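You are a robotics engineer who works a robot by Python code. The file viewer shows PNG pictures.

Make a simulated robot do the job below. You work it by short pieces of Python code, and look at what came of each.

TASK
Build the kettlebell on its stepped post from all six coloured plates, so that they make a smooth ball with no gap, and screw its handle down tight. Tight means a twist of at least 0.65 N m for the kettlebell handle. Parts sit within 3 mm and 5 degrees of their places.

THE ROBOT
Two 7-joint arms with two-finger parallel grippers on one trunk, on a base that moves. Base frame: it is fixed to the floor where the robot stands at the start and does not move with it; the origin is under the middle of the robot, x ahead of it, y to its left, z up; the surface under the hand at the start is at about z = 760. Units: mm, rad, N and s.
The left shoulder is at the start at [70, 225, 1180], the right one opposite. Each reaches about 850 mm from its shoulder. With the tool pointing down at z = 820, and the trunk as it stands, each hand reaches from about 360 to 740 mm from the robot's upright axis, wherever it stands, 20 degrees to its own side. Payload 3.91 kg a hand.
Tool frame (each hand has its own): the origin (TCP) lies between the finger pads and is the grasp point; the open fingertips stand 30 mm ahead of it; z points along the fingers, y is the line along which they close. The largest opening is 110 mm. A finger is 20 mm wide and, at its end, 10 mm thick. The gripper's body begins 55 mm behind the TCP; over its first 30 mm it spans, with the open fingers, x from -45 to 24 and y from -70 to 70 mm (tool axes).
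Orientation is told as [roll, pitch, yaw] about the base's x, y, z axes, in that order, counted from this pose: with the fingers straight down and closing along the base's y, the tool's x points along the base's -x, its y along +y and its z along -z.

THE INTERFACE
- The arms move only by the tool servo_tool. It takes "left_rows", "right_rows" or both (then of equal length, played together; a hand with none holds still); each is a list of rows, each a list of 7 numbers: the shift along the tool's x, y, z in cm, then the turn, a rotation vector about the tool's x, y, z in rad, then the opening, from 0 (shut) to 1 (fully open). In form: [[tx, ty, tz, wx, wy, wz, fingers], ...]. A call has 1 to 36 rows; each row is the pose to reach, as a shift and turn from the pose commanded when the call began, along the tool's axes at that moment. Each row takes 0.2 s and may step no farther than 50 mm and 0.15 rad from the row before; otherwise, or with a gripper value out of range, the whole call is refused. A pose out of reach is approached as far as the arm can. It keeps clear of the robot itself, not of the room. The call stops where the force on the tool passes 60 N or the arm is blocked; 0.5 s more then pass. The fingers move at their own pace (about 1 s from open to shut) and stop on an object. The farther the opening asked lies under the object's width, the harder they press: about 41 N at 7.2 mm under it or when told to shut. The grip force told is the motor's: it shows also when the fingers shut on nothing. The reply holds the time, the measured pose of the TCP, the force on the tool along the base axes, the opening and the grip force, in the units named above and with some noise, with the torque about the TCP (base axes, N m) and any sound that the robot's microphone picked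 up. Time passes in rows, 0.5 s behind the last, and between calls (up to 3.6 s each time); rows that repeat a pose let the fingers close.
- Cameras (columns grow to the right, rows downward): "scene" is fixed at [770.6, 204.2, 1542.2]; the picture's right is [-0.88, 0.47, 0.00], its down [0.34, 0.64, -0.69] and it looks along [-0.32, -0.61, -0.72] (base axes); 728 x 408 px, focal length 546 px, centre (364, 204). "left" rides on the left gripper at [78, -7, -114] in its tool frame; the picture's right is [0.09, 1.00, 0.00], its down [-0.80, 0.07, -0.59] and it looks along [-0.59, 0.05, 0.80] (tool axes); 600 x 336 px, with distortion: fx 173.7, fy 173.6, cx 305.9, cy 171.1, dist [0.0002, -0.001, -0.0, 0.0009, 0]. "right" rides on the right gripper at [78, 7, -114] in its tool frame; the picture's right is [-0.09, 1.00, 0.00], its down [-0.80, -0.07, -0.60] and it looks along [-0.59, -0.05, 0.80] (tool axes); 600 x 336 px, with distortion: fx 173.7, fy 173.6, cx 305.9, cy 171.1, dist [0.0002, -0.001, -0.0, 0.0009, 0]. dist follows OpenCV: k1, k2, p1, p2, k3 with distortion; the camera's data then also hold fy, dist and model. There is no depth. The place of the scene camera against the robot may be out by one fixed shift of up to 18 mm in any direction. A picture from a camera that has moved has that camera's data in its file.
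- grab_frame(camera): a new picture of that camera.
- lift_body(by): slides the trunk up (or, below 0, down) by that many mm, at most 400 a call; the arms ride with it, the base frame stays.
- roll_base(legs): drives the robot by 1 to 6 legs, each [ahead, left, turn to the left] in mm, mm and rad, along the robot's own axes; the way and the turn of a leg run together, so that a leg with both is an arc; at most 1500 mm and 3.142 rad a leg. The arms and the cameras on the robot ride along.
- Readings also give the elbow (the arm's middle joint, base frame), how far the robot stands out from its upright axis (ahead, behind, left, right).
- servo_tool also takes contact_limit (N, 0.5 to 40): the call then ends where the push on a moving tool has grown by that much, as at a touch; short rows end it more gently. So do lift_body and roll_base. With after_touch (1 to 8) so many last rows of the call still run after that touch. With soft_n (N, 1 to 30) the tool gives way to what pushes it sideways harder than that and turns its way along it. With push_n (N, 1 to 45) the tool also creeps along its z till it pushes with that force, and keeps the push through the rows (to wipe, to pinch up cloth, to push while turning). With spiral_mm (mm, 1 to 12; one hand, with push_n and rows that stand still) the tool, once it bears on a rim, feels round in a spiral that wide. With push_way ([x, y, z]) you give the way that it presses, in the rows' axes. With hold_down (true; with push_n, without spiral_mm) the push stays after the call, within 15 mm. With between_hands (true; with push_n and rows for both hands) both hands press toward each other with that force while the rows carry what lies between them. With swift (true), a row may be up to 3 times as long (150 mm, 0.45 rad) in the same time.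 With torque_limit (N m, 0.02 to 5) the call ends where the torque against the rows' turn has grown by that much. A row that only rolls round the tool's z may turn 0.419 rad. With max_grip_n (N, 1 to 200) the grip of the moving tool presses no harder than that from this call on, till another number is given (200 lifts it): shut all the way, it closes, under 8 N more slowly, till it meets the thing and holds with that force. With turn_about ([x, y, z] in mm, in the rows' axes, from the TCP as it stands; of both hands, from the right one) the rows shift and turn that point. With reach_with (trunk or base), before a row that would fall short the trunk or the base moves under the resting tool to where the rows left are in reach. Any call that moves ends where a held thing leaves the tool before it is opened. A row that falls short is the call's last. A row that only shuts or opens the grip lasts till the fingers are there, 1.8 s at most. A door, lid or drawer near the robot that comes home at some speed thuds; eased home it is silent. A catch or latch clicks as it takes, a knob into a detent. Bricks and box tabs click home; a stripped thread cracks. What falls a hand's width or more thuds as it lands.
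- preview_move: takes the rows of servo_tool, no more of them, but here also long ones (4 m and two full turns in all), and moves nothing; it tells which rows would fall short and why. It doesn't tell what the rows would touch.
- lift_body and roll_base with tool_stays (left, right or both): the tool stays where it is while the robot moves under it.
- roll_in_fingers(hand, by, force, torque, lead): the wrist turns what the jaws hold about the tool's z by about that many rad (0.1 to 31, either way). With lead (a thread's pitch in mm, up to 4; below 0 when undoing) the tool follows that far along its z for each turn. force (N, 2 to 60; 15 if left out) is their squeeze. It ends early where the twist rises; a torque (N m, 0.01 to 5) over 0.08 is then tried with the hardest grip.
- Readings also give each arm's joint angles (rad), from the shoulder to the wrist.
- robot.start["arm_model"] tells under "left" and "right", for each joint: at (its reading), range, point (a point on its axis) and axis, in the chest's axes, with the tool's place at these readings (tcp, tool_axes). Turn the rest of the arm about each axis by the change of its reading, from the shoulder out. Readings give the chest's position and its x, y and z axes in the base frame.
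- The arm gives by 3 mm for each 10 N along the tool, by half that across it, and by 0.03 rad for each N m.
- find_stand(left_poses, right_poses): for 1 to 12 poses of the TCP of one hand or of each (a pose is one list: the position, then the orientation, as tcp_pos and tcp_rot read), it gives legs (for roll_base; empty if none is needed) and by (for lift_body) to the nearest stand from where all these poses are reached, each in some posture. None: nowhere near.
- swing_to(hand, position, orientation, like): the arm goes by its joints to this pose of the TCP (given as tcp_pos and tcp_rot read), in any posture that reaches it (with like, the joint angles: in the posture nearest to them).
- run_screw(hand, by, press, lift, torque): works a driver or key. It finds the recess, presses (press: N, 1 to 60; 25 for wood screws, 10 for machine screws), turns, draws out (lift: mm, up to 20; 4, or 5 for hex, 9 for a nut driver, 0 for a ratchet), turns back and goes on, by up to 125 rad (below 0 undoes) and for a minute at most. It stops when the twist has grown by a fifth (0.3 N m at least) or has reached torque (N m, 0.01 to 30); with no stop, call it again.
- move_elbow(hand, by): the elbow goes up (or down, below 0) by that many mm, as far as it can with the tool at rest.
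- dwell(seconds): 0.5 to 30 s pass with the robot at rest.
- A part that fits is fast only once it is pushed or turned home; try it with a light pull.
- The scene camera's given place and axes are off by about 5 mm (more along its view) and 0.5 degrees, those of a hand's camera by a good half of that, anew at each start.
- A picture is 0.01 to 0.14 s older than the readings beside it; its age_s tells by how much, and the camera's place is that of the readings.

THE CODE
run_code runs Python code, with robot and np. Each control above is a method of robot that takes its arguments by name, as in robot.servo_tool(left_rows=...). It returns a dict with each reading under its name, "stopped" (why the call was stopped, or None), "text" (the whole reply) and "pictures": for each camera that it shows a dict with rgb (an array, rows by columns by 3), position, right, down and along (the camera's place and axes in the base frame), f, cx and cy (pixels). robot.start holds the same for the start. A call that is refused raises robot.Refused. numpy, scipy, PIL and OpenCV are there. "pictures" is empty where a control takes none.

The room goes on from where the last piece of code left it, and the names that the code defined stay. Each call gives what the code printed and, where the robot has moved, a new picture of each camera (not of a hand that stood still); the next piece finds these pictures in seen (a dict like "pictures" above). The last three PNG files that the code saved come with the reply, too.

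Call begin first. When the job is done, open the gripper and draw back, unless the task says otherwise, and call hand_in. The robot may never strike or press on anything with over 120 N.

Request:
begin()

```text
The code runs in /workdir/runs/start0.
time: 0.0
left_tcp_pos: [512.0, -22.5, 1124.3]
left_tcp_rot: [0.0, -0.002, 0.0]
left_force: [0.1, -0.3, 0.9]
left_wrist_torque: [0.01, 0.01, -0.03]
left_finger_gap: 110.1
left_gripper_force: 0.1
left_joint angles: [2.293, -0.042, -2.005, 1.19, -1.459, 0.831, 2.688]
left_elbow: [303.5, 195.0, 1367.5]
right_tcp_pos: [375.9, -508.2, 1085.3]
right_tcp_rot: [0.002, 0.002, 0.001]
right_force: [-0.2, 0.0, -0.1]
right_wrist_torque: [0.0, -0.02, 0.01]
right_finger_gap: 110.1
right_gripper_force: 0.0
right_joint angles: [0.063, 2.183, -0.07, 1.728, -1.466, 0.602, 1.721]
right_elbow: [82.1, -468.7, 1352.4]
trunk travel left (down, up): [-675.0, 265.0]
robot x, y, heading: [3.3, 1.2, -0.003]
stands out: [563.0, 265.0, 283.0, 577.0]
chest position: [4.0, -3.0, 1180.4]
chest axes: [[1.0, 0.0, -0.0036], [0.0, 1.0, 0.0023], [0.0036, -0.0023, 1.0]]
at 0 s; pictures: scene, right, left
```

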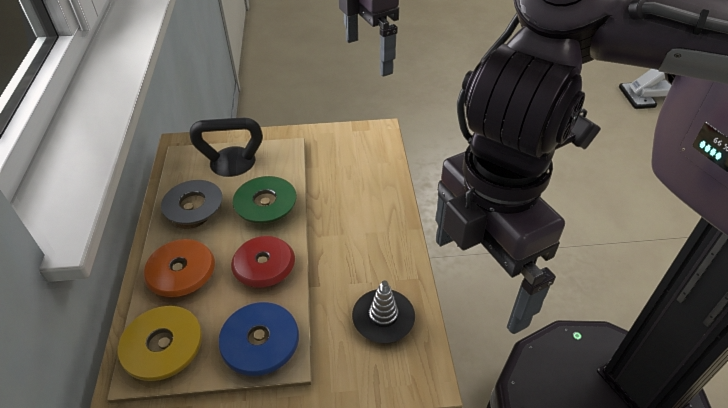

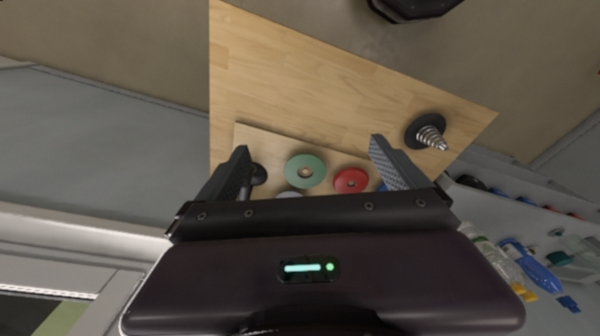

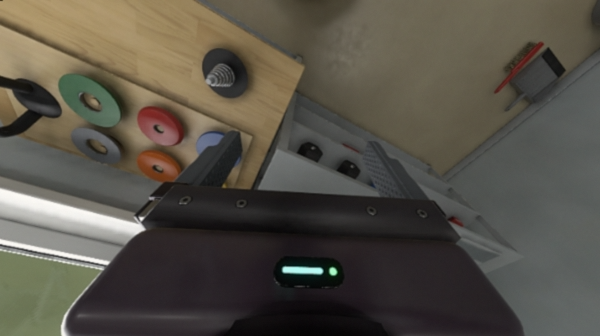

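```python
import numpy as np, cv2, json
from PIL import Image
print(robot.start.keys())
for k,v in robot.start.items():
    if k not in ('pictures','text'): print(k, v)
for c,p in robot.start['pictures'].items():
    print(c,{k:(v if k!='rgb' else v.shape) for k,v in p.items()})
p=robot.start['pictures']['scene']['rgb']
Image.fromarray(p[100:408,80:480]).resize((1600,1232),Image.LANCZOS).save('a.png')
```

```text
dict_keys(['stopped', 'text', 'time', 'left_tcp_pos', 'left_tcp_rot', 'left_force', 'left_wrist_torque', 'left_finger_gap', 'left_gripper_force', 'left_joint angles', 'left_elbow', 'right_tcp_pos', 'right_tcp_rot', 'right_force', 'right_wrist_torque', 'right_finger_gap', 'right_gripper_force', 'right_joint angles', 'right_elbow', 'trunk travel left (down, up)', 'robot x, y, heading', 'stands out', 'chest position', 'chest axes', 'pictures', 'arm_model'])
stopped None
time 0.0
left_tcp_pos [512.0, -22.5, 1124.3]
left_tcp_rot [0.0, -0.002, 0.0]
left_force [0.1, -0.3, 0.9]
left_wrist_torque [0.01, 0.01, -0.03]
left_finger_gap 110.1
left_gripper_force 0.1
left_joint angles [2.293, -0.042, -2.005, 1.19, -1.459, 0.831, 2.688]
left_elbow [303.5, 195.0, 1367.5]
right_tcp_pos [375.9, -508.2, 1085.3]
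right_tcp_rot [0.002, 0.002, 0.001]
right_force [-0.2, 0.0, -0.1]
right_wrist_torque [0.0, -0.02, 0.01]
right_finger_gap 110.1
right_gripper_force 0.0
right_joint angles [0.063, 2.183, -0.07, 1.728, -1.466, 0.602, 1.721]
right_elbow [82.1, -468.7, 1352.4]
trunk travel left (down, up) [-675.0, 265.0]
robot x, y, heading [3.3, 1.2, -0.003]
stands out [563.0, 265.0, 283.0, 577.0]
chest position [4.0, -3.0, 1180.4]
chest axes [[1.0, 0.0, -0.0036], [0.0, 1.0, 0.0023], [0.0036, -0.0023, 1.0]]
arm_model {'left': {'at': [2.29301, -0.04241, -2.00503, 1.19014, -1.45979, 0.83008, 2.68711], 'range': [[-1.15192, 2.96706], [-0.40143, 2.56563], [-2.56563, 2.56563], [0.03491, 2.51327], [-1.46608, 1.46608], [-2.00713, 2.00713], [-3.00197, 3.00197]], 'point': [[65.8, 157.7, 0.1], [65.8, 227.7, -0.1], [133.0, 224.1, 59.6], [295.0, 197.3, 192.1], [452.4, -41.1, 187.7], [502.5, -17.0, 137.4], [502.9, -17.2, 82.4]], 'axis': [[0.0, -1.0, 0.0023], [-0.6638, 0.0017, 0.7479], [-0.7473, 0.0409, -0.6633], [0.6155, 0.4188, -0.6677], [-0.6007, -0.299, -0.7414], [-0.4388, 0.8986, -0.0069], [-0.0077, 0.0039, 1.0]], 'slides': [False, False, False, False, False, False, False], 'tcp': [503.9, -17.7, -52.6], 'tool_axes': [[-1.0, 0.0001, -0.0077], [0.0002, 1.0, -0.0039], [0.0077, -0.0039, -1.0]]}, 'right': {'at': [0.06318, 2.18341, -0.06964, 1.72857, -1.46555, 0.60249, 1.72072], 'range': [[-1.15192, 2.96706], [-0.40143, 2.56563], [-2.56563, 2.56563], [0.03491, 2.51327], [-1.46608, 1.46608], [-2.00713, 2.00713], [-3.00197, 3.00197]], 'point': [[65.8, -152.3, 0.8], [65.8, -222.3, 0.9], [62.3, -295.8, 52.8], [74.3, -468.1, 173.8], [359.6, -459.0, 162.2], [366.3, -501.3, 100.6], [366.6, -501.4, 45.6]], 'axis': [[0.0, -1.0, 0.0023], [-0.9978, -0.0001, -0.0667], [-0.0384, -0.8168, 0.5756], [0.015, 0.5755, 0.8177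], [0.1191, -0.8129, 0.57], [0.9888, 0.1488, 0.0056], [0.0061, -0.0032, -1.0]], 'slides': [False, False, False, False, False, False, False], 'tcp': [367.4, -501.9, -89.4], 'tool_axes': [[-1.0, 0.0006, -0.0061], [0.0006, 1.0, -0.0032], [0.0061, -0.0032, -1.0]]}}
scene {'position': array([ 770.6,  204.2, 1542.2]), 'right': array([-0.8835,  0.4684,  0.    ]), 'down': array([ 0.3387,  0.6388, -0.6909]), 'along': array([-0.3236, -0.6104, -0.723 ]), 'f': 546.3, 'cx': 364.0, 'cy': 204.0, 'age_s': 0.036, 'rgb': (408, 728, 3)}
right {'position': array([ 297.9, -500.8, 1199.4]), 'right': array([8.910e-02, 9.961e-01, 8.000e-04]), 'down': array([ 0.8014, -0.0722,  0.5938]), 'along': array([ 0.5915, -0.0522, -0.8046]), 'f': 173.7, 'cx': 305.9, 'cy': 171.1, 'fy': 173.6, 'dist': array([ 0.0002, -0.001 , -0.    ,  0.0009,  0.    ]), 'model': 'radial', 'age_s': 0.05, 'rgb': (336, 600, 3)}
left {'position': array([ 432.7,  -29.2, 1237.2]), 'right': array([-8.680e-02,  9.962e-01,  2.000e-04]), 'down': array([0.8001, 0.0696, 0.5959]), 'along': array([ 0.5936,  0.0519, -0.8031]), 'f': 173.7, 'cx': 305.9, 'cy': 171.1, 'fy': 173.6, 'dist': array([ 0.0002, -0.001 , -0.    ,  0.0009,  0.    ]), 'model': 'radial', 'age_s': 0.034, 'rgb': (336, 600, 3)}
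at 0 s; pictures: a.png
```

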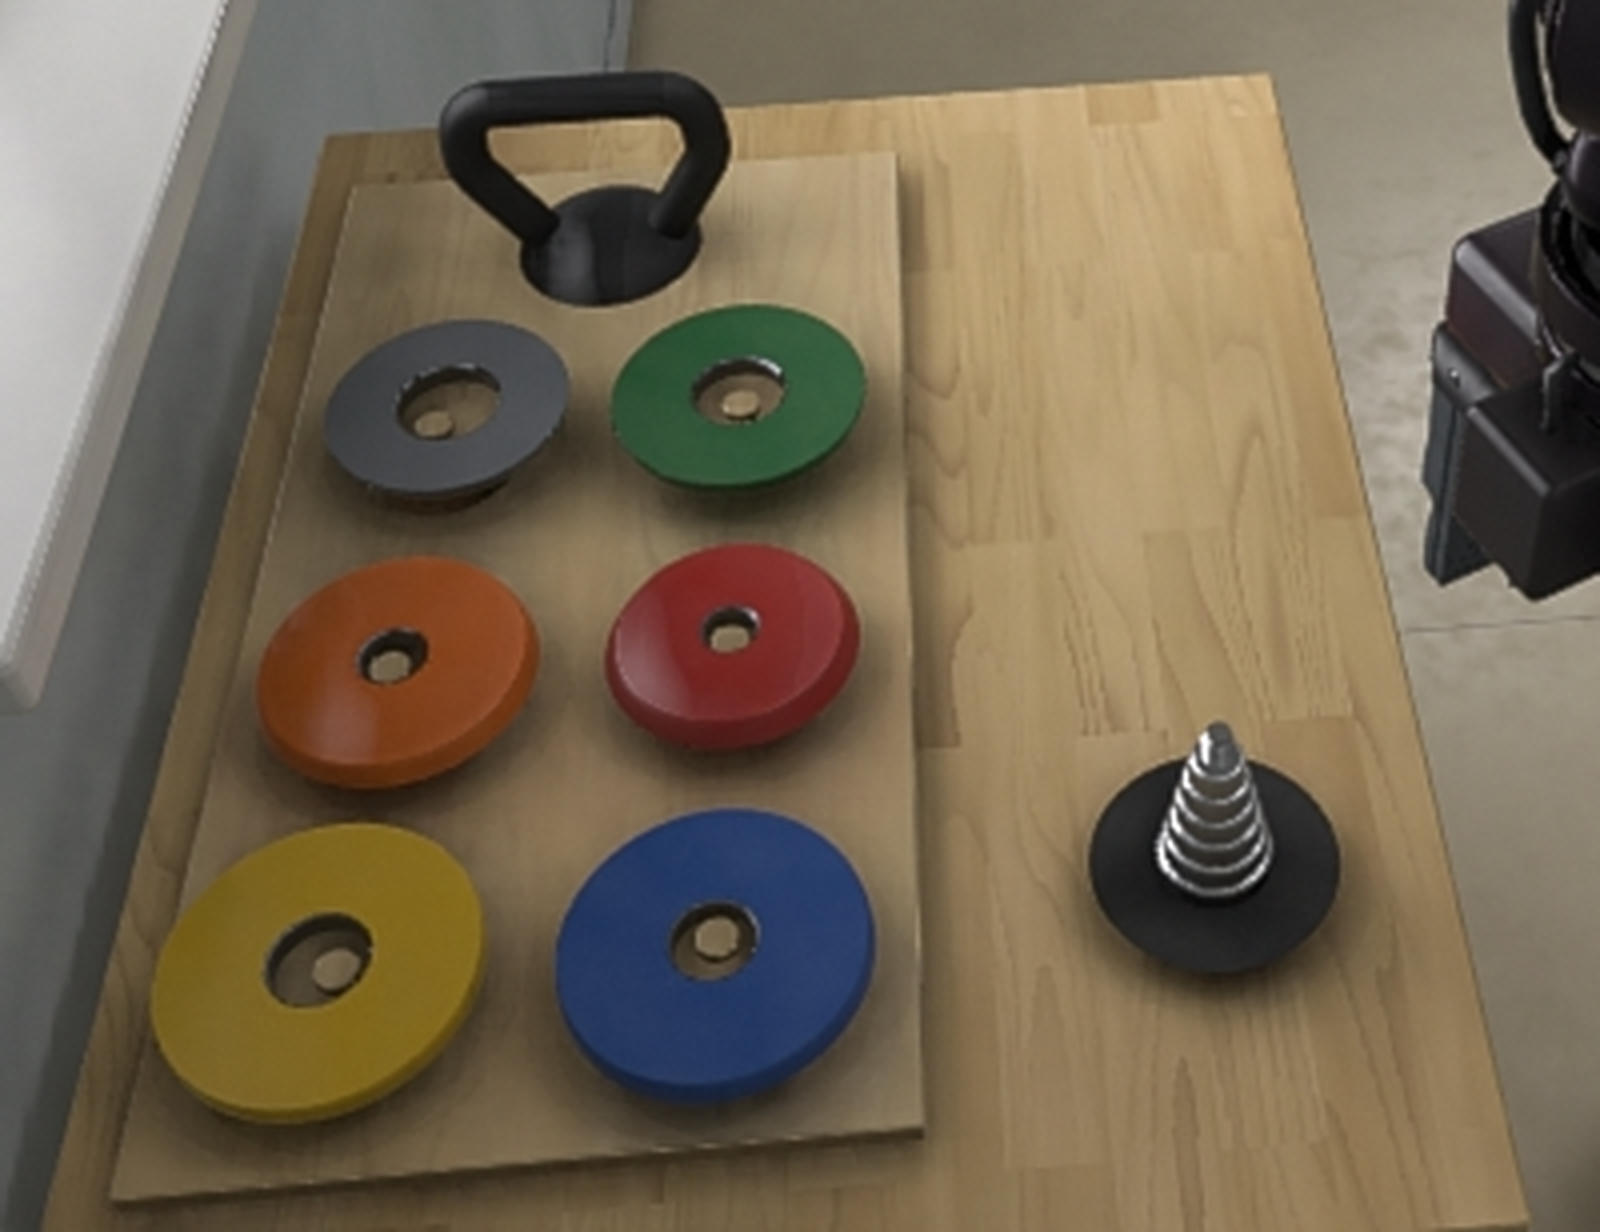

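```python
from scipy.spatial.transform import Rotation as Rot
def ray(p,u,v):
    fy=p.get('fy',p['f'])
    x=(u-p['cx'])/p['f']; y=(v-p['cy'])/fy
    if 'dist' in p:
        K=np.array([[p['f'],0,p['cx']],[0,fy,p['cy']],[0,0,1]])
        x,y=cv2.undistortPoints(np.array([[[u,v]]],float),K,np.array(p['dist'],float))[0,0]
    d=np.array(p['along'])+x*np.array(p['right'])+y*np.array(p['down'])
    return np.array(p['position'],float),d/np.linalg.norm(d)
def onz(p,u,v,z):
    o,d=ray(p,u,v); return o+d*(z-o[2])/d[2]
def proj(p,X):
    X=np.atleast_2d(X)-np.array(p['position'])
    z=X@np.array(p['along']); x=X@np.array(p['right'])/z; y=X@np.array(p['down'])/z
    if 'dist' in p:
        k1,k2,p1,p2,k3=p['dist']; r2=x*x+y*y; rad=1+k1*r2+k2*r2*r2
        x,y=x*rad+2*p1*x*y+p2*(r2+2*x*x), y*rad+p1*(r2+2*y*y)+2*p2*x*y
    return np.stack([p['cx']+p['f']*x,p['cy']+p.get('fy',p['f'])*y],1)
def tri(obs):
    A=np.zeros((3,3));b=np.zeros(3)
    for p,u,v in obs:
        o,d=ray(p,u,v);M=np.eye(3)-np.outer(d,d);A+=M;b+=M@o
    X=np.linalg.solve(A,b)
    return X,[np.round(proj(p,X)[0]-[u,v],1).tolist() for p,u,v in obs]
S0=robot.start['pictures']['scene'];L0=robot.start['pictures']['left'];R0=robot.start['pictures']['right']
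def z4(u,v): return (80+(u+.5)/4-.5,100+(v+.5)/4-.5)
for n,(c,l,r) in dict(grey=((448,402),(325,425),(570,388)),green=((738,392),(612,410),(866,380)),orange=((393,656),(257,690),(540,655)),red=((731,629),(605,660),(860,632)),yellow=((318,960),(152,1000),(486,940)),blue=((714,940),(556,970),(875,938)),base=((1214,862),(1090,868),(1340,860))).items():
    for z in (780,800):
        C=onz(S0,*z4(*c),z);print(n,z,C.round(0),np.linalg.norm(onz(S0,*z4(*l),z)-onz(S0,*z4(*r),z)).round(0))
for u,v in [(330,137),(1270,75),(1525,1220),(50,1220),(355,187),(893,152),(922,1130),(112,1198)]:
    print(onz(S0,*z4(u,v),760).round(0))
print(tri([(S0,*z4(731,629)),(L0,160,127),(R0,352,183)]))
print(tri([(S0,*z4(738,392)),(L0,92,101),(R0,305,172)]))
print(tri([(S0,*z4(1218,730)),(L0,209,80),(R0,444,148)]))
Image.fromarray(L0['rgb'][20:220,0:320]).resize((1600,1000),Image.LANCZOS).save('a.png')
Image.fromarray(R0['rgb'][80:220,200:480]).resize((1680,840),Image.LANCZOS).save('b.png')
```

```text
grey 780 [ 720. -605.  780.] 116.0
grey 800 [ 722. -584.  800.] 113.0
green 780 [ 594. -546.  780.] 123.0
green 800 [ 598. -526.  800.] 120.0
orange 780 [ 784. -464.  780.] 120.0
orange 800 [ 784. -447.  800.] 117.0
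red 780 [ 649. -409.  780.] 111.0
red 800 [ 652. -393.  800.] 108.0
yellow 780 [ 849. -330.  780.] 126.0
yellow 800 [ 847. -316.  800.] 122.0
blue 780 [ 709. -266.  780.] 124.0
blue 800 [ 711. -254.  800.] 120.0
base 780 [ 518. -205.  780.] 101.0
base 800 [ 525. -195.  800.] 98.0
[ 721. -863.  760.]
[ 223. -664.  760.]
[486. -30. 760.]
[ 963. -283.  760.]
[ 719. -813.  760.]
[ 445. -702.  760.]
[ 667. -166.  760.]
[ 942. -281.  760.]
(array([ 648.01550194, -394.69684216,  799.87677383]), [[1.7, -1.4], [1.7, 1.3], [-0.7, -0.0]])
(array([ 593.97328275, -530.98028968,  799.26514712]), [[1.2, -2.1], [3.3, 1.7], [-0.5, -0.3]])
(array([ 511.48237079, -213.33561144,  857.86080412]), [[1.7, -0.6], [0.4, 1.9], [-0.6, -0.5]])
at 0 s; pictures: a.png, b.png
```

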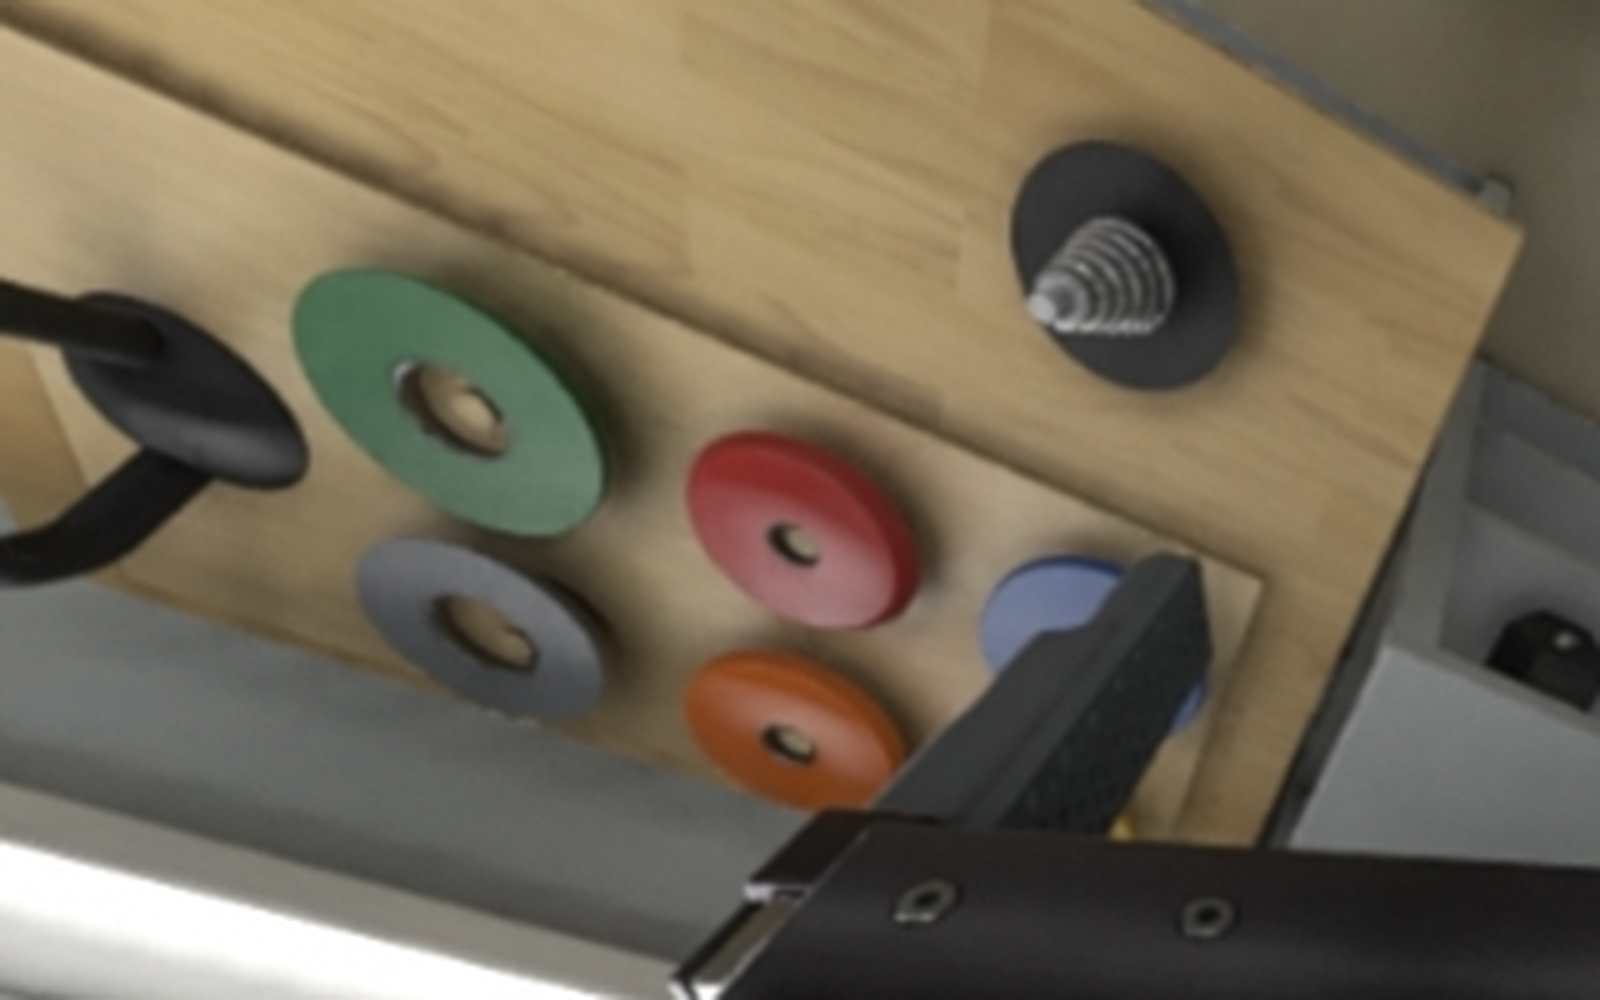

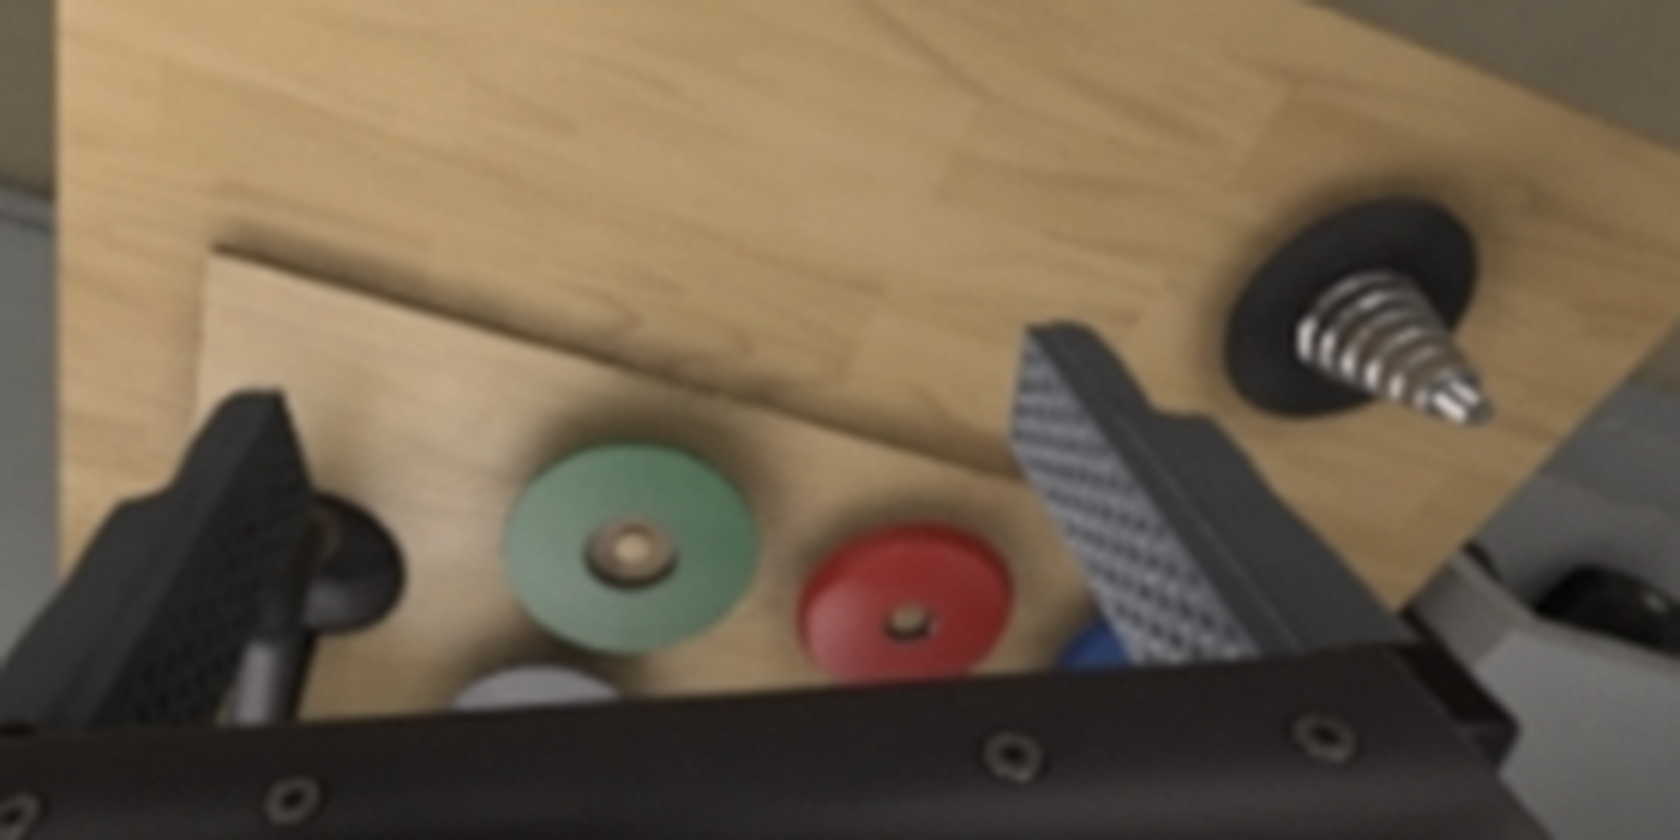

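```python
TH=np.arctan2(-0.383,0.924)
RW=Rot.from_euler('z',TH).as_matrix()   # work frame (u,v,z) -> base
def B(w): return RW@np.array(w,float)
def W(b): return RW.T@np.array(b,float)
RD=np.diag([-1.,1,-1])
def rpy2R(r): return Rot.from_euler('xyz',r).as_matrix()@RD
def R2rpy(R): return Rot.from_matrix(R@RD).as_euler('xyz')
last=dict(robot.start)
def upd(r):
    global last
    last.update({k:v for k,v in r.items() if k!='pictures'}); return r
def pose(h): return np.array(last[h+'_tcp_pos'],float), rpy2R(last[h+'_tcp_rot'])
def st(r=None,hands=('left','right')):
    r=r or last
    if r.get('stopped'): print('STOPPED:',r['stopped'])
    for h in hands:
        if h+'_tcp_pos' not in r: continue
        R=RW.T@rpy2R(r[h+'_tcp_rot'])
        print(h,'W',W(r[h+'_tcp_pos']).round(1),'rpyW',R2rpy(R).round(3),'F',W(r[h+'_force']).round(1),'T',W(r[h+'_wrist_torque']).round(2),'gap',r[h+'_finger_gap'],'gf',r[h+'_gripper_force'],'q',np.round(r[h+'_joint angles'],2))
r=upd(robot.roll_base(legs=[[0,0,TH+0.003],[90,-110,0]]))
print(r['text']); st(r)
```

```text
time: 3.1
left_tcp_pos: [508.2, -349.8, 1123.4]
left_tcp_rot: [0.003, -0.002, -0.385]
left_force: [0.2, -0.3, 0.2]
left_wrist_torque: [0.02, -0.01, 0.01]
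left_finger_gap: 110.1
left_gripper_force: 0.1
left_joint angles: [2.293, -0.042, -2.005, 1.19, -1.461, 0.831, 2.686]
left_elbow: [394.7, -67.6, 1370.5]
right_tcp_pos: [198.0, -745.9, 1085.8]
right_tcp_rot: [0.002, 0.002, -0.385]
right_force: [-0.2, -0.2, -0.2]
right_wrist_torque: [-0.02, -0.01, 0.0]
right_finger_gap: 110.1
right_gripper_force: 0.1
right_joint angles: [0.063, 2.183, -0.068, 1.728, -1.466, 0.604, 1.721]
right_elbow: [-62.3, -601.6, 1349.5]
trunk travel left (down, up): [-675.0, 265.0]
robot x, y, heading: [39.9, -138.0, -0.384]
stands out: [563.0, 265.0, 283.0, 577.0]
chest position: [45.0, -139.2, 1179.4]
chest axes: [[0.9269, -0.3752, -0.0037], [0.3752, 0.9269, 0.0025], [0.0025, -0.0037, 1.0]]
left W [ 603.4 -128.5 1123.4] rpyW [ 0.003 -0.002  0.008] F [ 0.3 -0.2  0.2] T [ 0.02 -0.    0.01] gap 110.1 gf 0.1 q [ 2.29 -0.04 -2.    1.19 -1.46  0.83  2.69]
right W [ 468.5 -613.2 1085.8] rpyW [0.002 0.002 0.008] F [-0.1 -0.3 -0.2] T [-0.01 -0.02  0.  ] gap 110.1 gf 0.1 q [ 0.06  2.18 -0.07  1.73 -1.47  0.6   1.72]
at 3 s; pictures: scene, right, left
```

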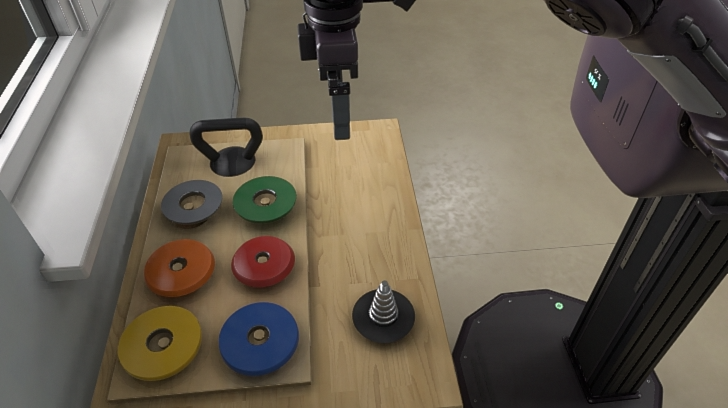

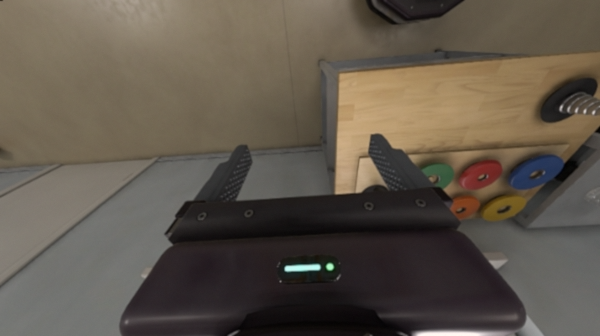

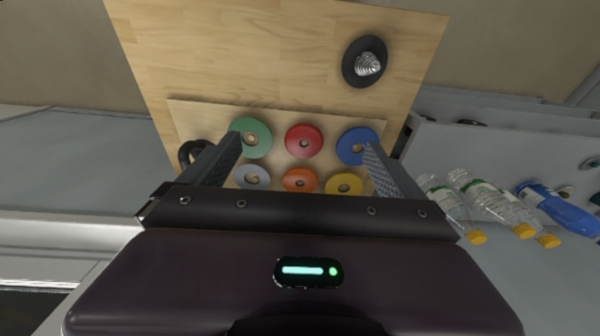

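```python
AM=robot.start['arm_model']
def fk_chest(h,q):
    m=AM[h]; R=np.eye(3); t=np.zeros(3); pts=[];axs=[]
    for i in range(7):
        a=np.array(m['axis'][i]);a/=np.linalg.norm(a);p=np.array(m['point'][i])
        pts.append(R@p+t);axs.append(R@a)
        Ri=Rot.from_rotvec(a*(q[i]-m['at'][i])).as_matrix()
        t=R@(p-Ri@p)+t; R=R@Ri
    return R@np.array(m['tcp'])+t, R@np.array(m['tool_axes']).T, np.array(pts),np.array(axs)
def chest(): return np.array(last['chest position']),np.array(last['chest axes']).T
def fk(h,q,ch=None):
    cp,cR=ch or chest(); p,R,pts,axs=fk_chest(h,q)
    return cp+cR@p,cR@R,cp+pts@cR.T,axs@cR.T
print(last['chest axes'])
for h in ('left','right'):
    for tr in (0,1):
        cp,cR=chest()
        p,R,pts,_=fk(h,last[h+'_joint angles'],(cp,cR.T if tr else cR)); print(h,tr,p.round(1),last[h+'_tcp_pos'],pts[3].round(0),last[h+'_elbow'])
```

```text
[[0.9269, -0.3752, -0.0037], [0.3752, 0.9269, 0.0025], [0.0025, -0.0037, 1.0]]
left 0 [ 505.2 -344.2 1125. ] [508.2, -349.8, 1123.4] [ 393.  -68. 1371.] [394.7, -67.6, 1370.5]
left 1 [ 518.7   33.5 1128.2] [508.2, -349.8, 1123.4] [ 244.  155. 1372.] [394.7, -67.6, 1370.5]
right 0 [ 197.5 -741.6 1087.7] [198.0, -745.9, 1085.8] [ -61. -602. 1352.] [-62.3, -601.6, 1349.5]
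right 1 [ 574.3 -466.3 1093.1] [198.0, -745.9, 1085.8] [ 289. -545. 1355.] [-62.3, -601.6, 1349.5]
at 3 s; pictures: none, as the robot has not moved
```

```python
import pickle
def RWt(roll=0,pitch=0,yaw=0): return RW@rpy2R([roll,pitch,yaw])
opn={'left':1.0,'right':1.0}
def mkrows(h,wps,n_list,P0=None,R0=None):
    if P0 is None: P0,R0=pose(h)
    rows=[];Pp,Rp,op=P0,R0,opn[h]
    for (P,R,o),n in zip(wps,n_list):
        rv=Rot.from_matrix(Rp.T@R).as_rotvec()
        for i in range(1,n+1):
            s=i/n
            if n>=4: s=0.5*s+0.5*(0.5-0.5*np.cos(np.pi*s))
            Pi=Pp+(P-Pp)*s;Ri=Rp@Rot.from_rotvec(rv*s).as_matrix()
            rows.append([*(R0.T@(Pi-P0)/10),*Rot.from_matrix(R0.T@Ri).as_rotvec(),o])
        Pp,Rp=P,R
    return [[float(x) for x in r] for r in rows]
def plan(left=None,right=None,step=28,astep=0.1):
    tg={h:t for h,t in (('left',left),('right',right)) if t is not None}
    wp={}
    for h,t in tg.items():
        if not isinstance(t,list): t=[t]
        P0,R0=pose(h); wp[h]=[];o=opn[h]
        for w in t:
            P=B(w[0]) if w[0] is not None else P0
            R=w[1] if len(w)>1 and w[1] is not None else R0
            o=w[2] if len(w)>2 and w[2] is not None else o
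            wp[h].append((P,R,o));P0,R0=P,R
    K=len(next(iter(wp.values())));ns=[1]*K
    for h in wp:
        P0,R0=pose(h)
        for k,(P,R,o) in enumerate(wp[h]):
            ns[k]=max(ns[k],int(np.ceil(np.linalg.norm(P-P0)/step)),int(np.ceil(Rot.from_matrix(R0.T@R).magnitude()/astep)));P0,R0=P,R
    return {h+'_rows':mkrows(h,wp[h],ns) for h in wp},wp
def go(left=None,right=None,step=28,astep=0.1,hold=1,quiet=False,**kw):
    rows,wp=plan(left,right,step,astep)
    for k in rows: rows[k]+= [rows[k][-1]]*hold
    n=len(next(iter(rows.values())))
    assert n<=36,n
    r=upd(robot.servo_tool(**rows,**kw))
    for h in wp: opn[h]=wp[h][-1][2]
    if not quiet:
        st(r,tuple(wp))
    extra=[l for l in r['text'].split('\n') if not any(l.startswith(x) for x in ('time','left_','right_','trunk travel','robot x','stands out','chest '))]
    if extra: print('  >>',extra)
    return r
def prev(left=None,right=None,step=28,astep=0.1):
    rows,wp=plan(left,right,step,astep); r=robot.preview_move(**rows); print(r['text']); return r
shots={}
def snap(name,cam):
    p=robot.grab_frame(camera=cam)['pictures'][cam]; p=dict(p); 
    if cam!='scene': p['tcp']=pose(cam)
    p['cam']=cam
    shots[name]=p; return p
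def show(p,fn,box=None,s=None):
    im=p['rgb'] if isinstance(p,dict) else p
    if box: im=im[box[1]:box[3],box[0]:box[2]]
    s=s or max(1,int(1600/im.shape[1]))
    Image.fromarray(im).resize((im.shape[1]*s,im.shape[0]*s),Image.BICUBIC).save(fn)
shots['L0']=dict(L0,cam='left');shots['R0']=dict(R0,cam='right');shots['S0']=dict(S0,cam='scene')
snap('L1','left');snap('R1','right')
r=go(left=((590,8,950),RWt()))
p=snap('L2','left');show(p,'a.png',(100,0,500,200))
r=go(left=((700,-50,940),RWt()))
p=snap('L3','left');show(p,'b.png',(100,0,500,200))
```

```text
left W [588.8   8.8 952. ] rpyW [ 0.001  0.003 -0.   ] F [ 0.4  0.1 -0.9] T [0.03 0.   0.  ] gap 110.1 gf 0.0 q [ 2.07  0.42 -2.13  1.7  -1.18  0.4   2.79]
  >> ["left joints allow a turn about the tool's z of: [5.934, -0.175]"]
left W [700.2 -47.3 938.7] rpyW [-0.005  0.001  0.001] F [-0.5 -0.2  1. ] T [0.   0.   0.02] gap 110.1 gf 0.0 q [ 1.9   0.02 -2.22  0.99 -1.19  0.62  2.55]
  >> ["left joints allow a turn about the tool's z of: [5.76, -0.524]"]
at 7 s; pictures: scene, left, a.png, b.png
```

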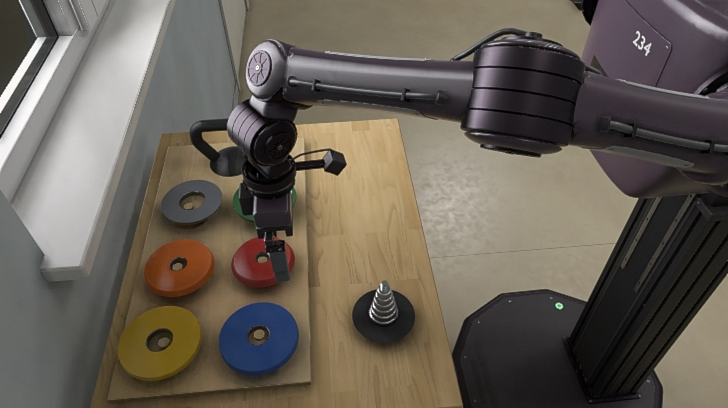

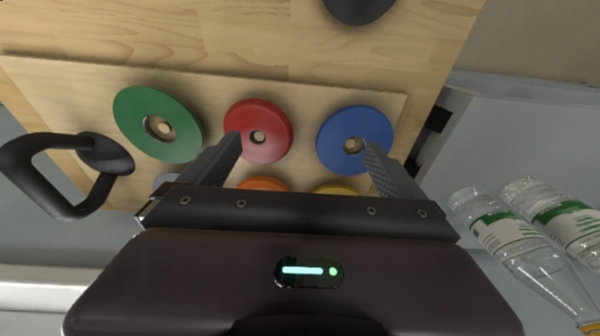

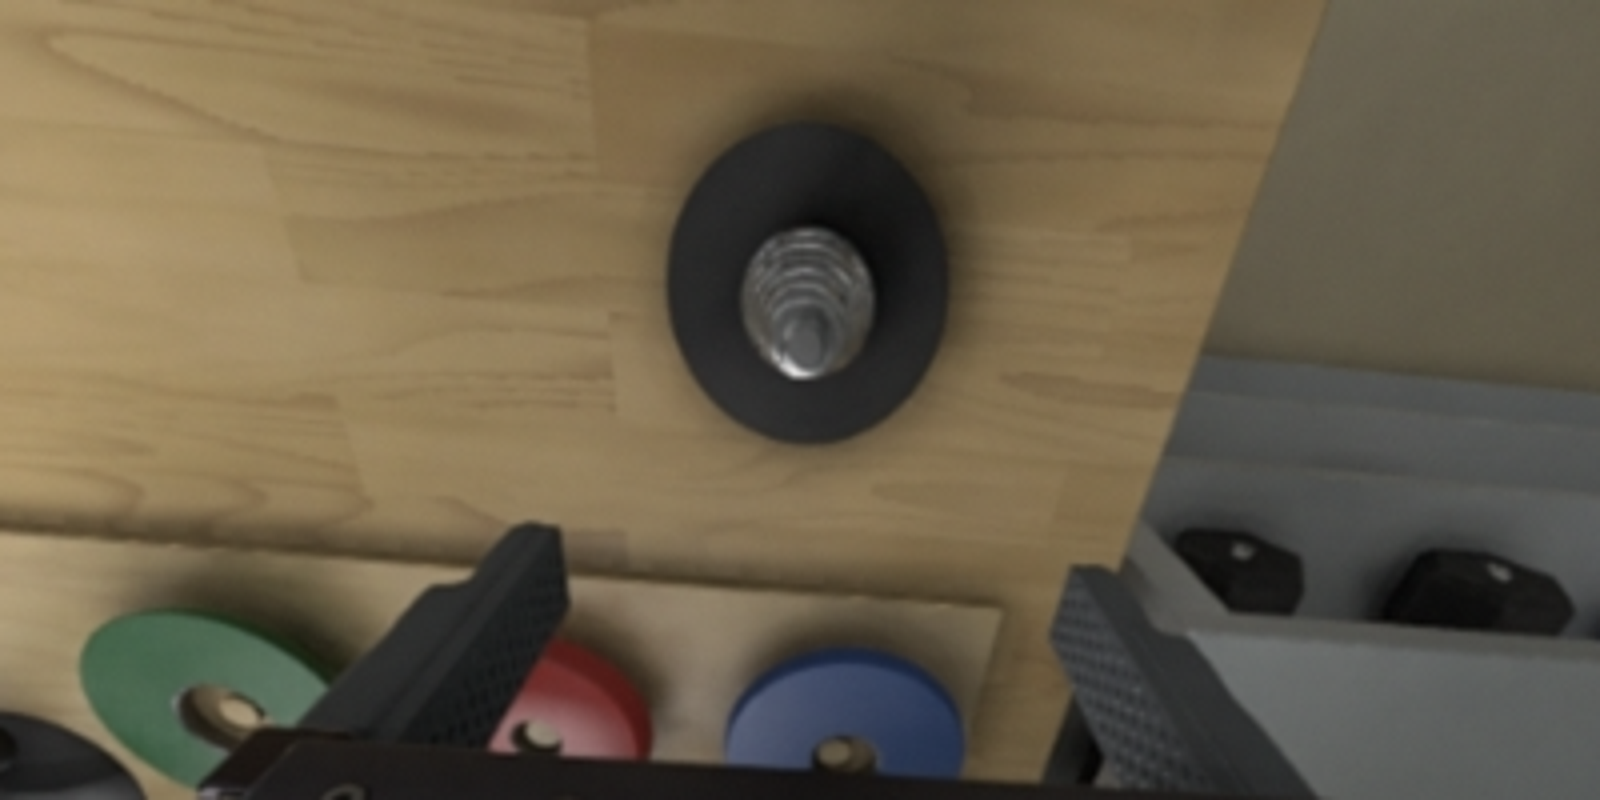

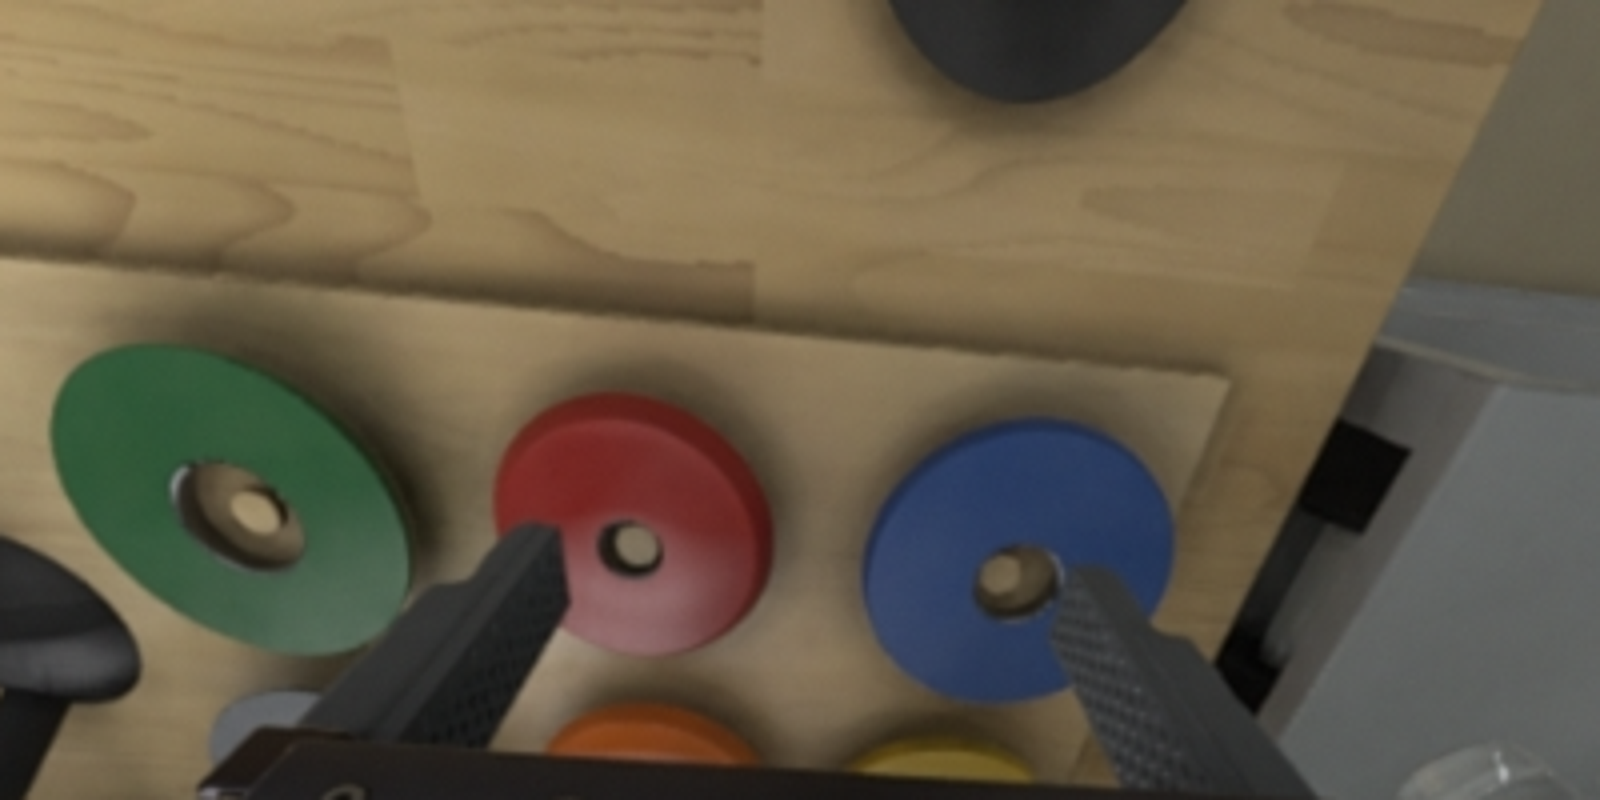

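```python
r=go(left=((610,-150,900),RWt(0,-1.0,0)))
p=snap('L4','left')
r=go(left=((610,-150,815),RWt(0,-1.0,0)),step=20)
p=snap('L5','left');show(p,'a.png',(100,60,500,200));print(W(p['position']))
```

```text
left W [ 610.2 -152.8  899.2] rpyW [ 0.006 -1.008 -0.005] F [-0.5  1.1 -0.5] T [ 0.01  0.   -0.01] gap 110.1 gf 0.0 q [ 1.26  0.14 -1.59  1.7  -1.46 -1.32  3.04]
  >> ["left joints allow a turn about the tool's z of: [3.491, -3.316]"]
left W [ 608.5 -149.2  814.8] rpyW [-0.006 -0.997  0.008] F [ 0.  -0.1  0.3] T [ 0.01  0.01 -0.01] gap 110.1 gf 0.0 q [ 1.28  0.17 -1.89  1.64 -0.83 -1.29  2.71]
  >> ["left joints allow a turn about the tool's z of: [2.269, -3.142]"]
[ 471.17666416 -154.77761839  810.8       ]
at 11 s; pictures: scene, left, a.png
```

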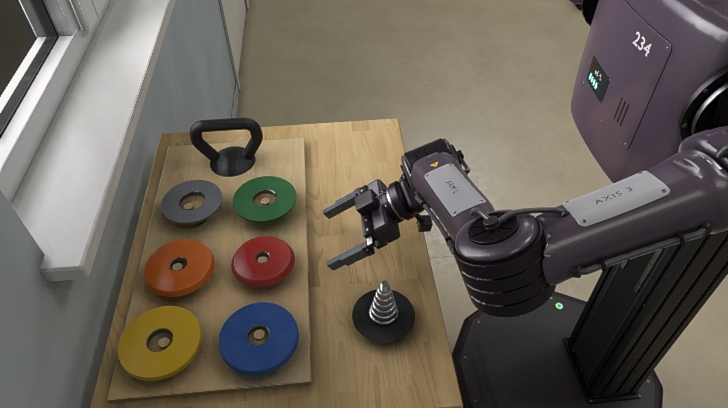

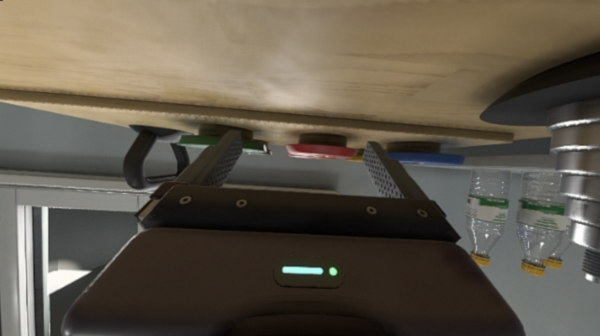

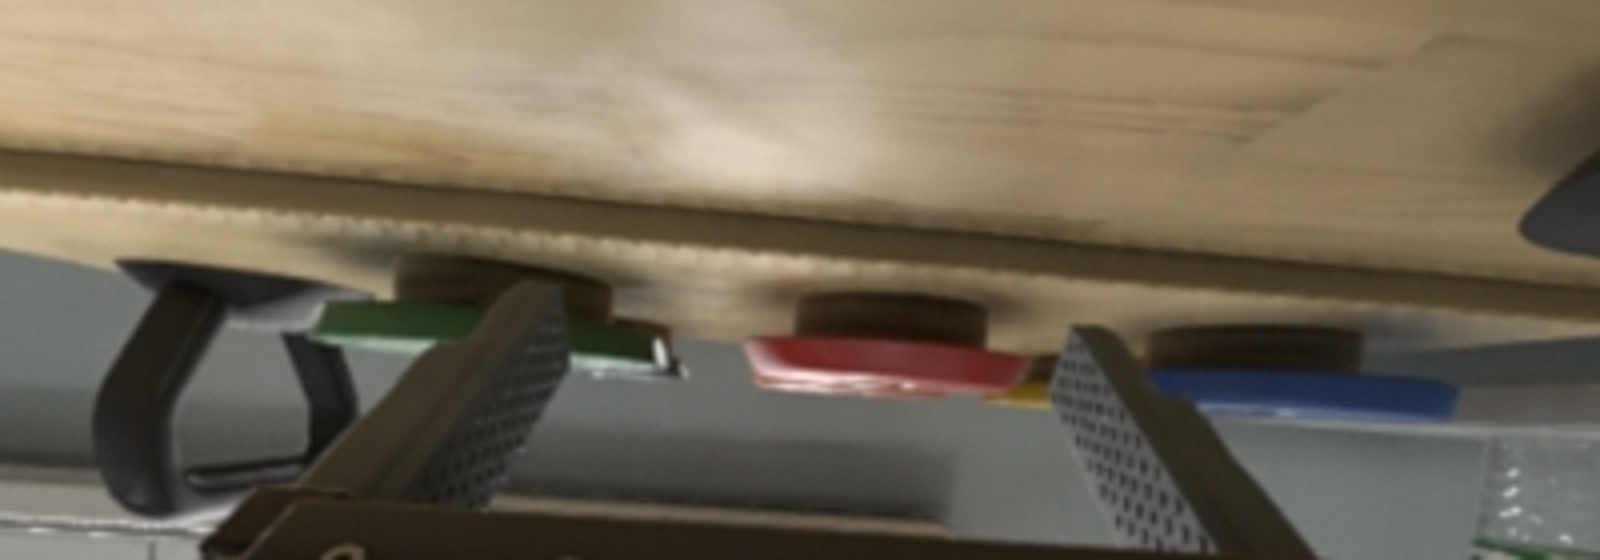

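```python
r=go(left=((615,-135,820),RWt(0,-1.0,0.3)),step=20)
p=snap('L6','left');print(W(p['position']))
def rect(p,target,fn=None,f=900,size=(1000,800),up=(0,0,1)):
    # virtual upright pinhole view toward target (W)
    o=np.array(p['position'],float);a=B(target)-o;a/=np.linalg.norm(a)
    rt=np.cross(a,B(up));rt/=np.linalg.norm(rt);dn=np.cross(a,rt)
    w,h=size;U,V=np.meshgrid(np.arange(w)-w/2,np.arange(h)-h/2)
    D=a+U[...,None]/f*rt+V[...,None]/f*dn
    uv=proj(p,o+D.reshape(-1,3)*100).reshape(h,w,2).astype(np.float32)
    im=cv2.remap(p['rgb'],uv[...,0],uv[...,1],cv2.INTER_CUBIC)
    q=dict(rgb=im,position=o,right=rt,down=dn,along=a,f=f,cx=w/2,cy=h/2)
    if fn: Image.fromarray(im).save(fn)
    return q
q6=rect(p,(554,8,p['position'][2]),'a.png',f=1300,size=(1100,900))
```

```text
left W [ 615.1 -134.8  820.2] rpyW [ 0.008 -0.997  0.287] F [-0.6  0.4  0.6] T [-0.   -0.02 -0.04] gap 110.1 gf 0.0 q [ 0.96  0.15 -1.51  1.51 -0.87 -1.61  2.54]
  >> ["left joints allow a turn about the tool's z of: [6.109, -2.443]"]
[ 485.26398924 -182.49597462  815.8       ]
at 13 s; pictures: scene, left, a.png
```

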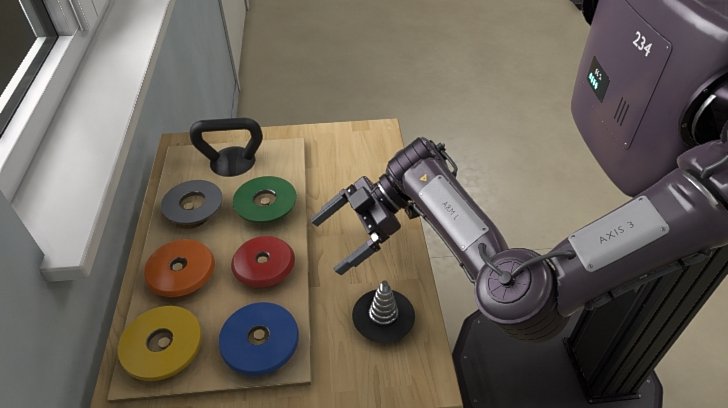

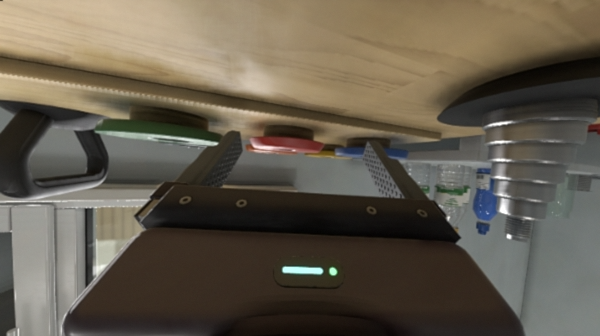

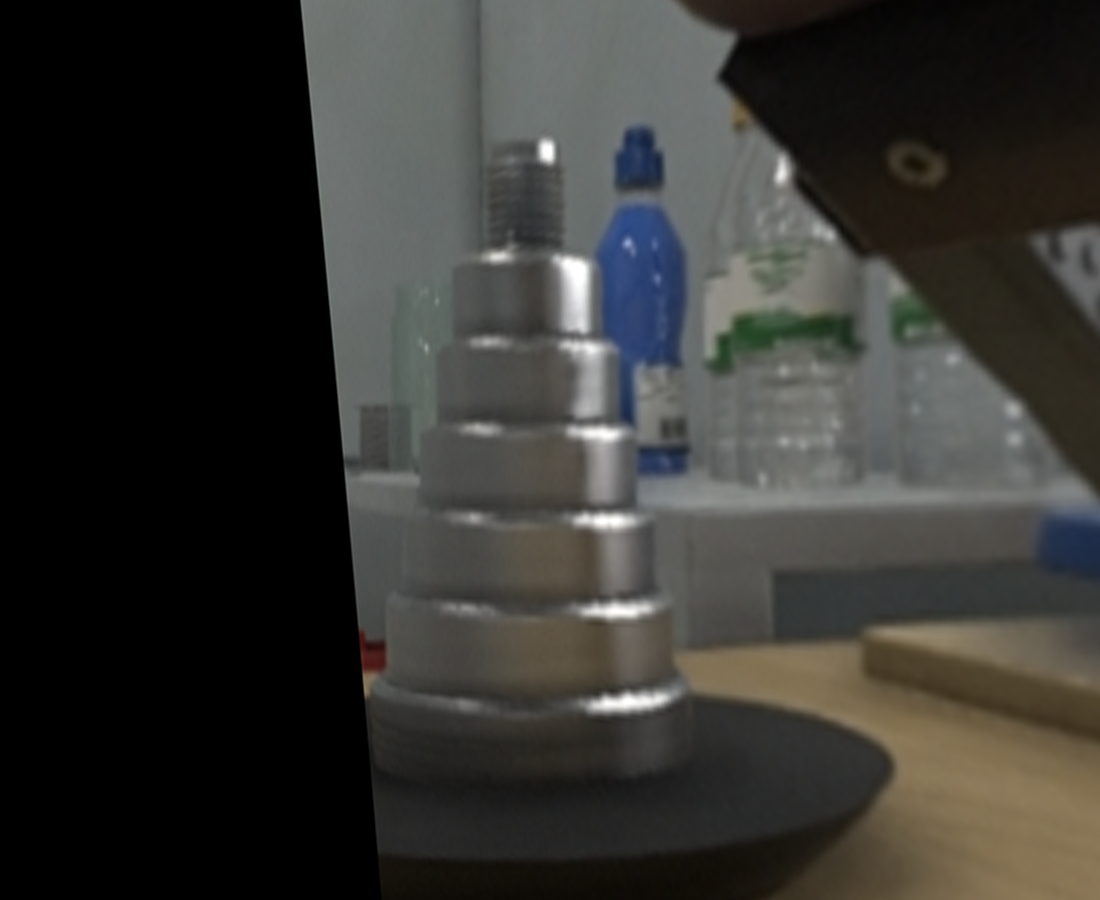

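```python
r=go(left=((610,-150,930),RWt(0,-0.9,0.0)))
p=snap('L7','left')
show(cv2.rotate(shots['L7']['rgb'],cv2.ROTATE_180),'a.png',s=3)
show(shots['L6'],'b.png',(300,100,600,280),5)
show(shots['L1'],'c.png',(300,100,600,300),5)
```

```text
left W [ 610.4 -151.5  928.6] rpyW [ 0.002 -0.903 -0.002] F [0.1 0.4 0.2] T [ 0.   -0.01 -0.03] gap 110.1 gf 0.0 q [ 0.78  0.19 -1.02  1.8  -1.11 -1.58  2.14]
  >> ["left joints allow a turn about the tool's z of: [5.411, -2.793]"]
at 14 s; pictures: scene, left, a.png, b.png, c.png
```

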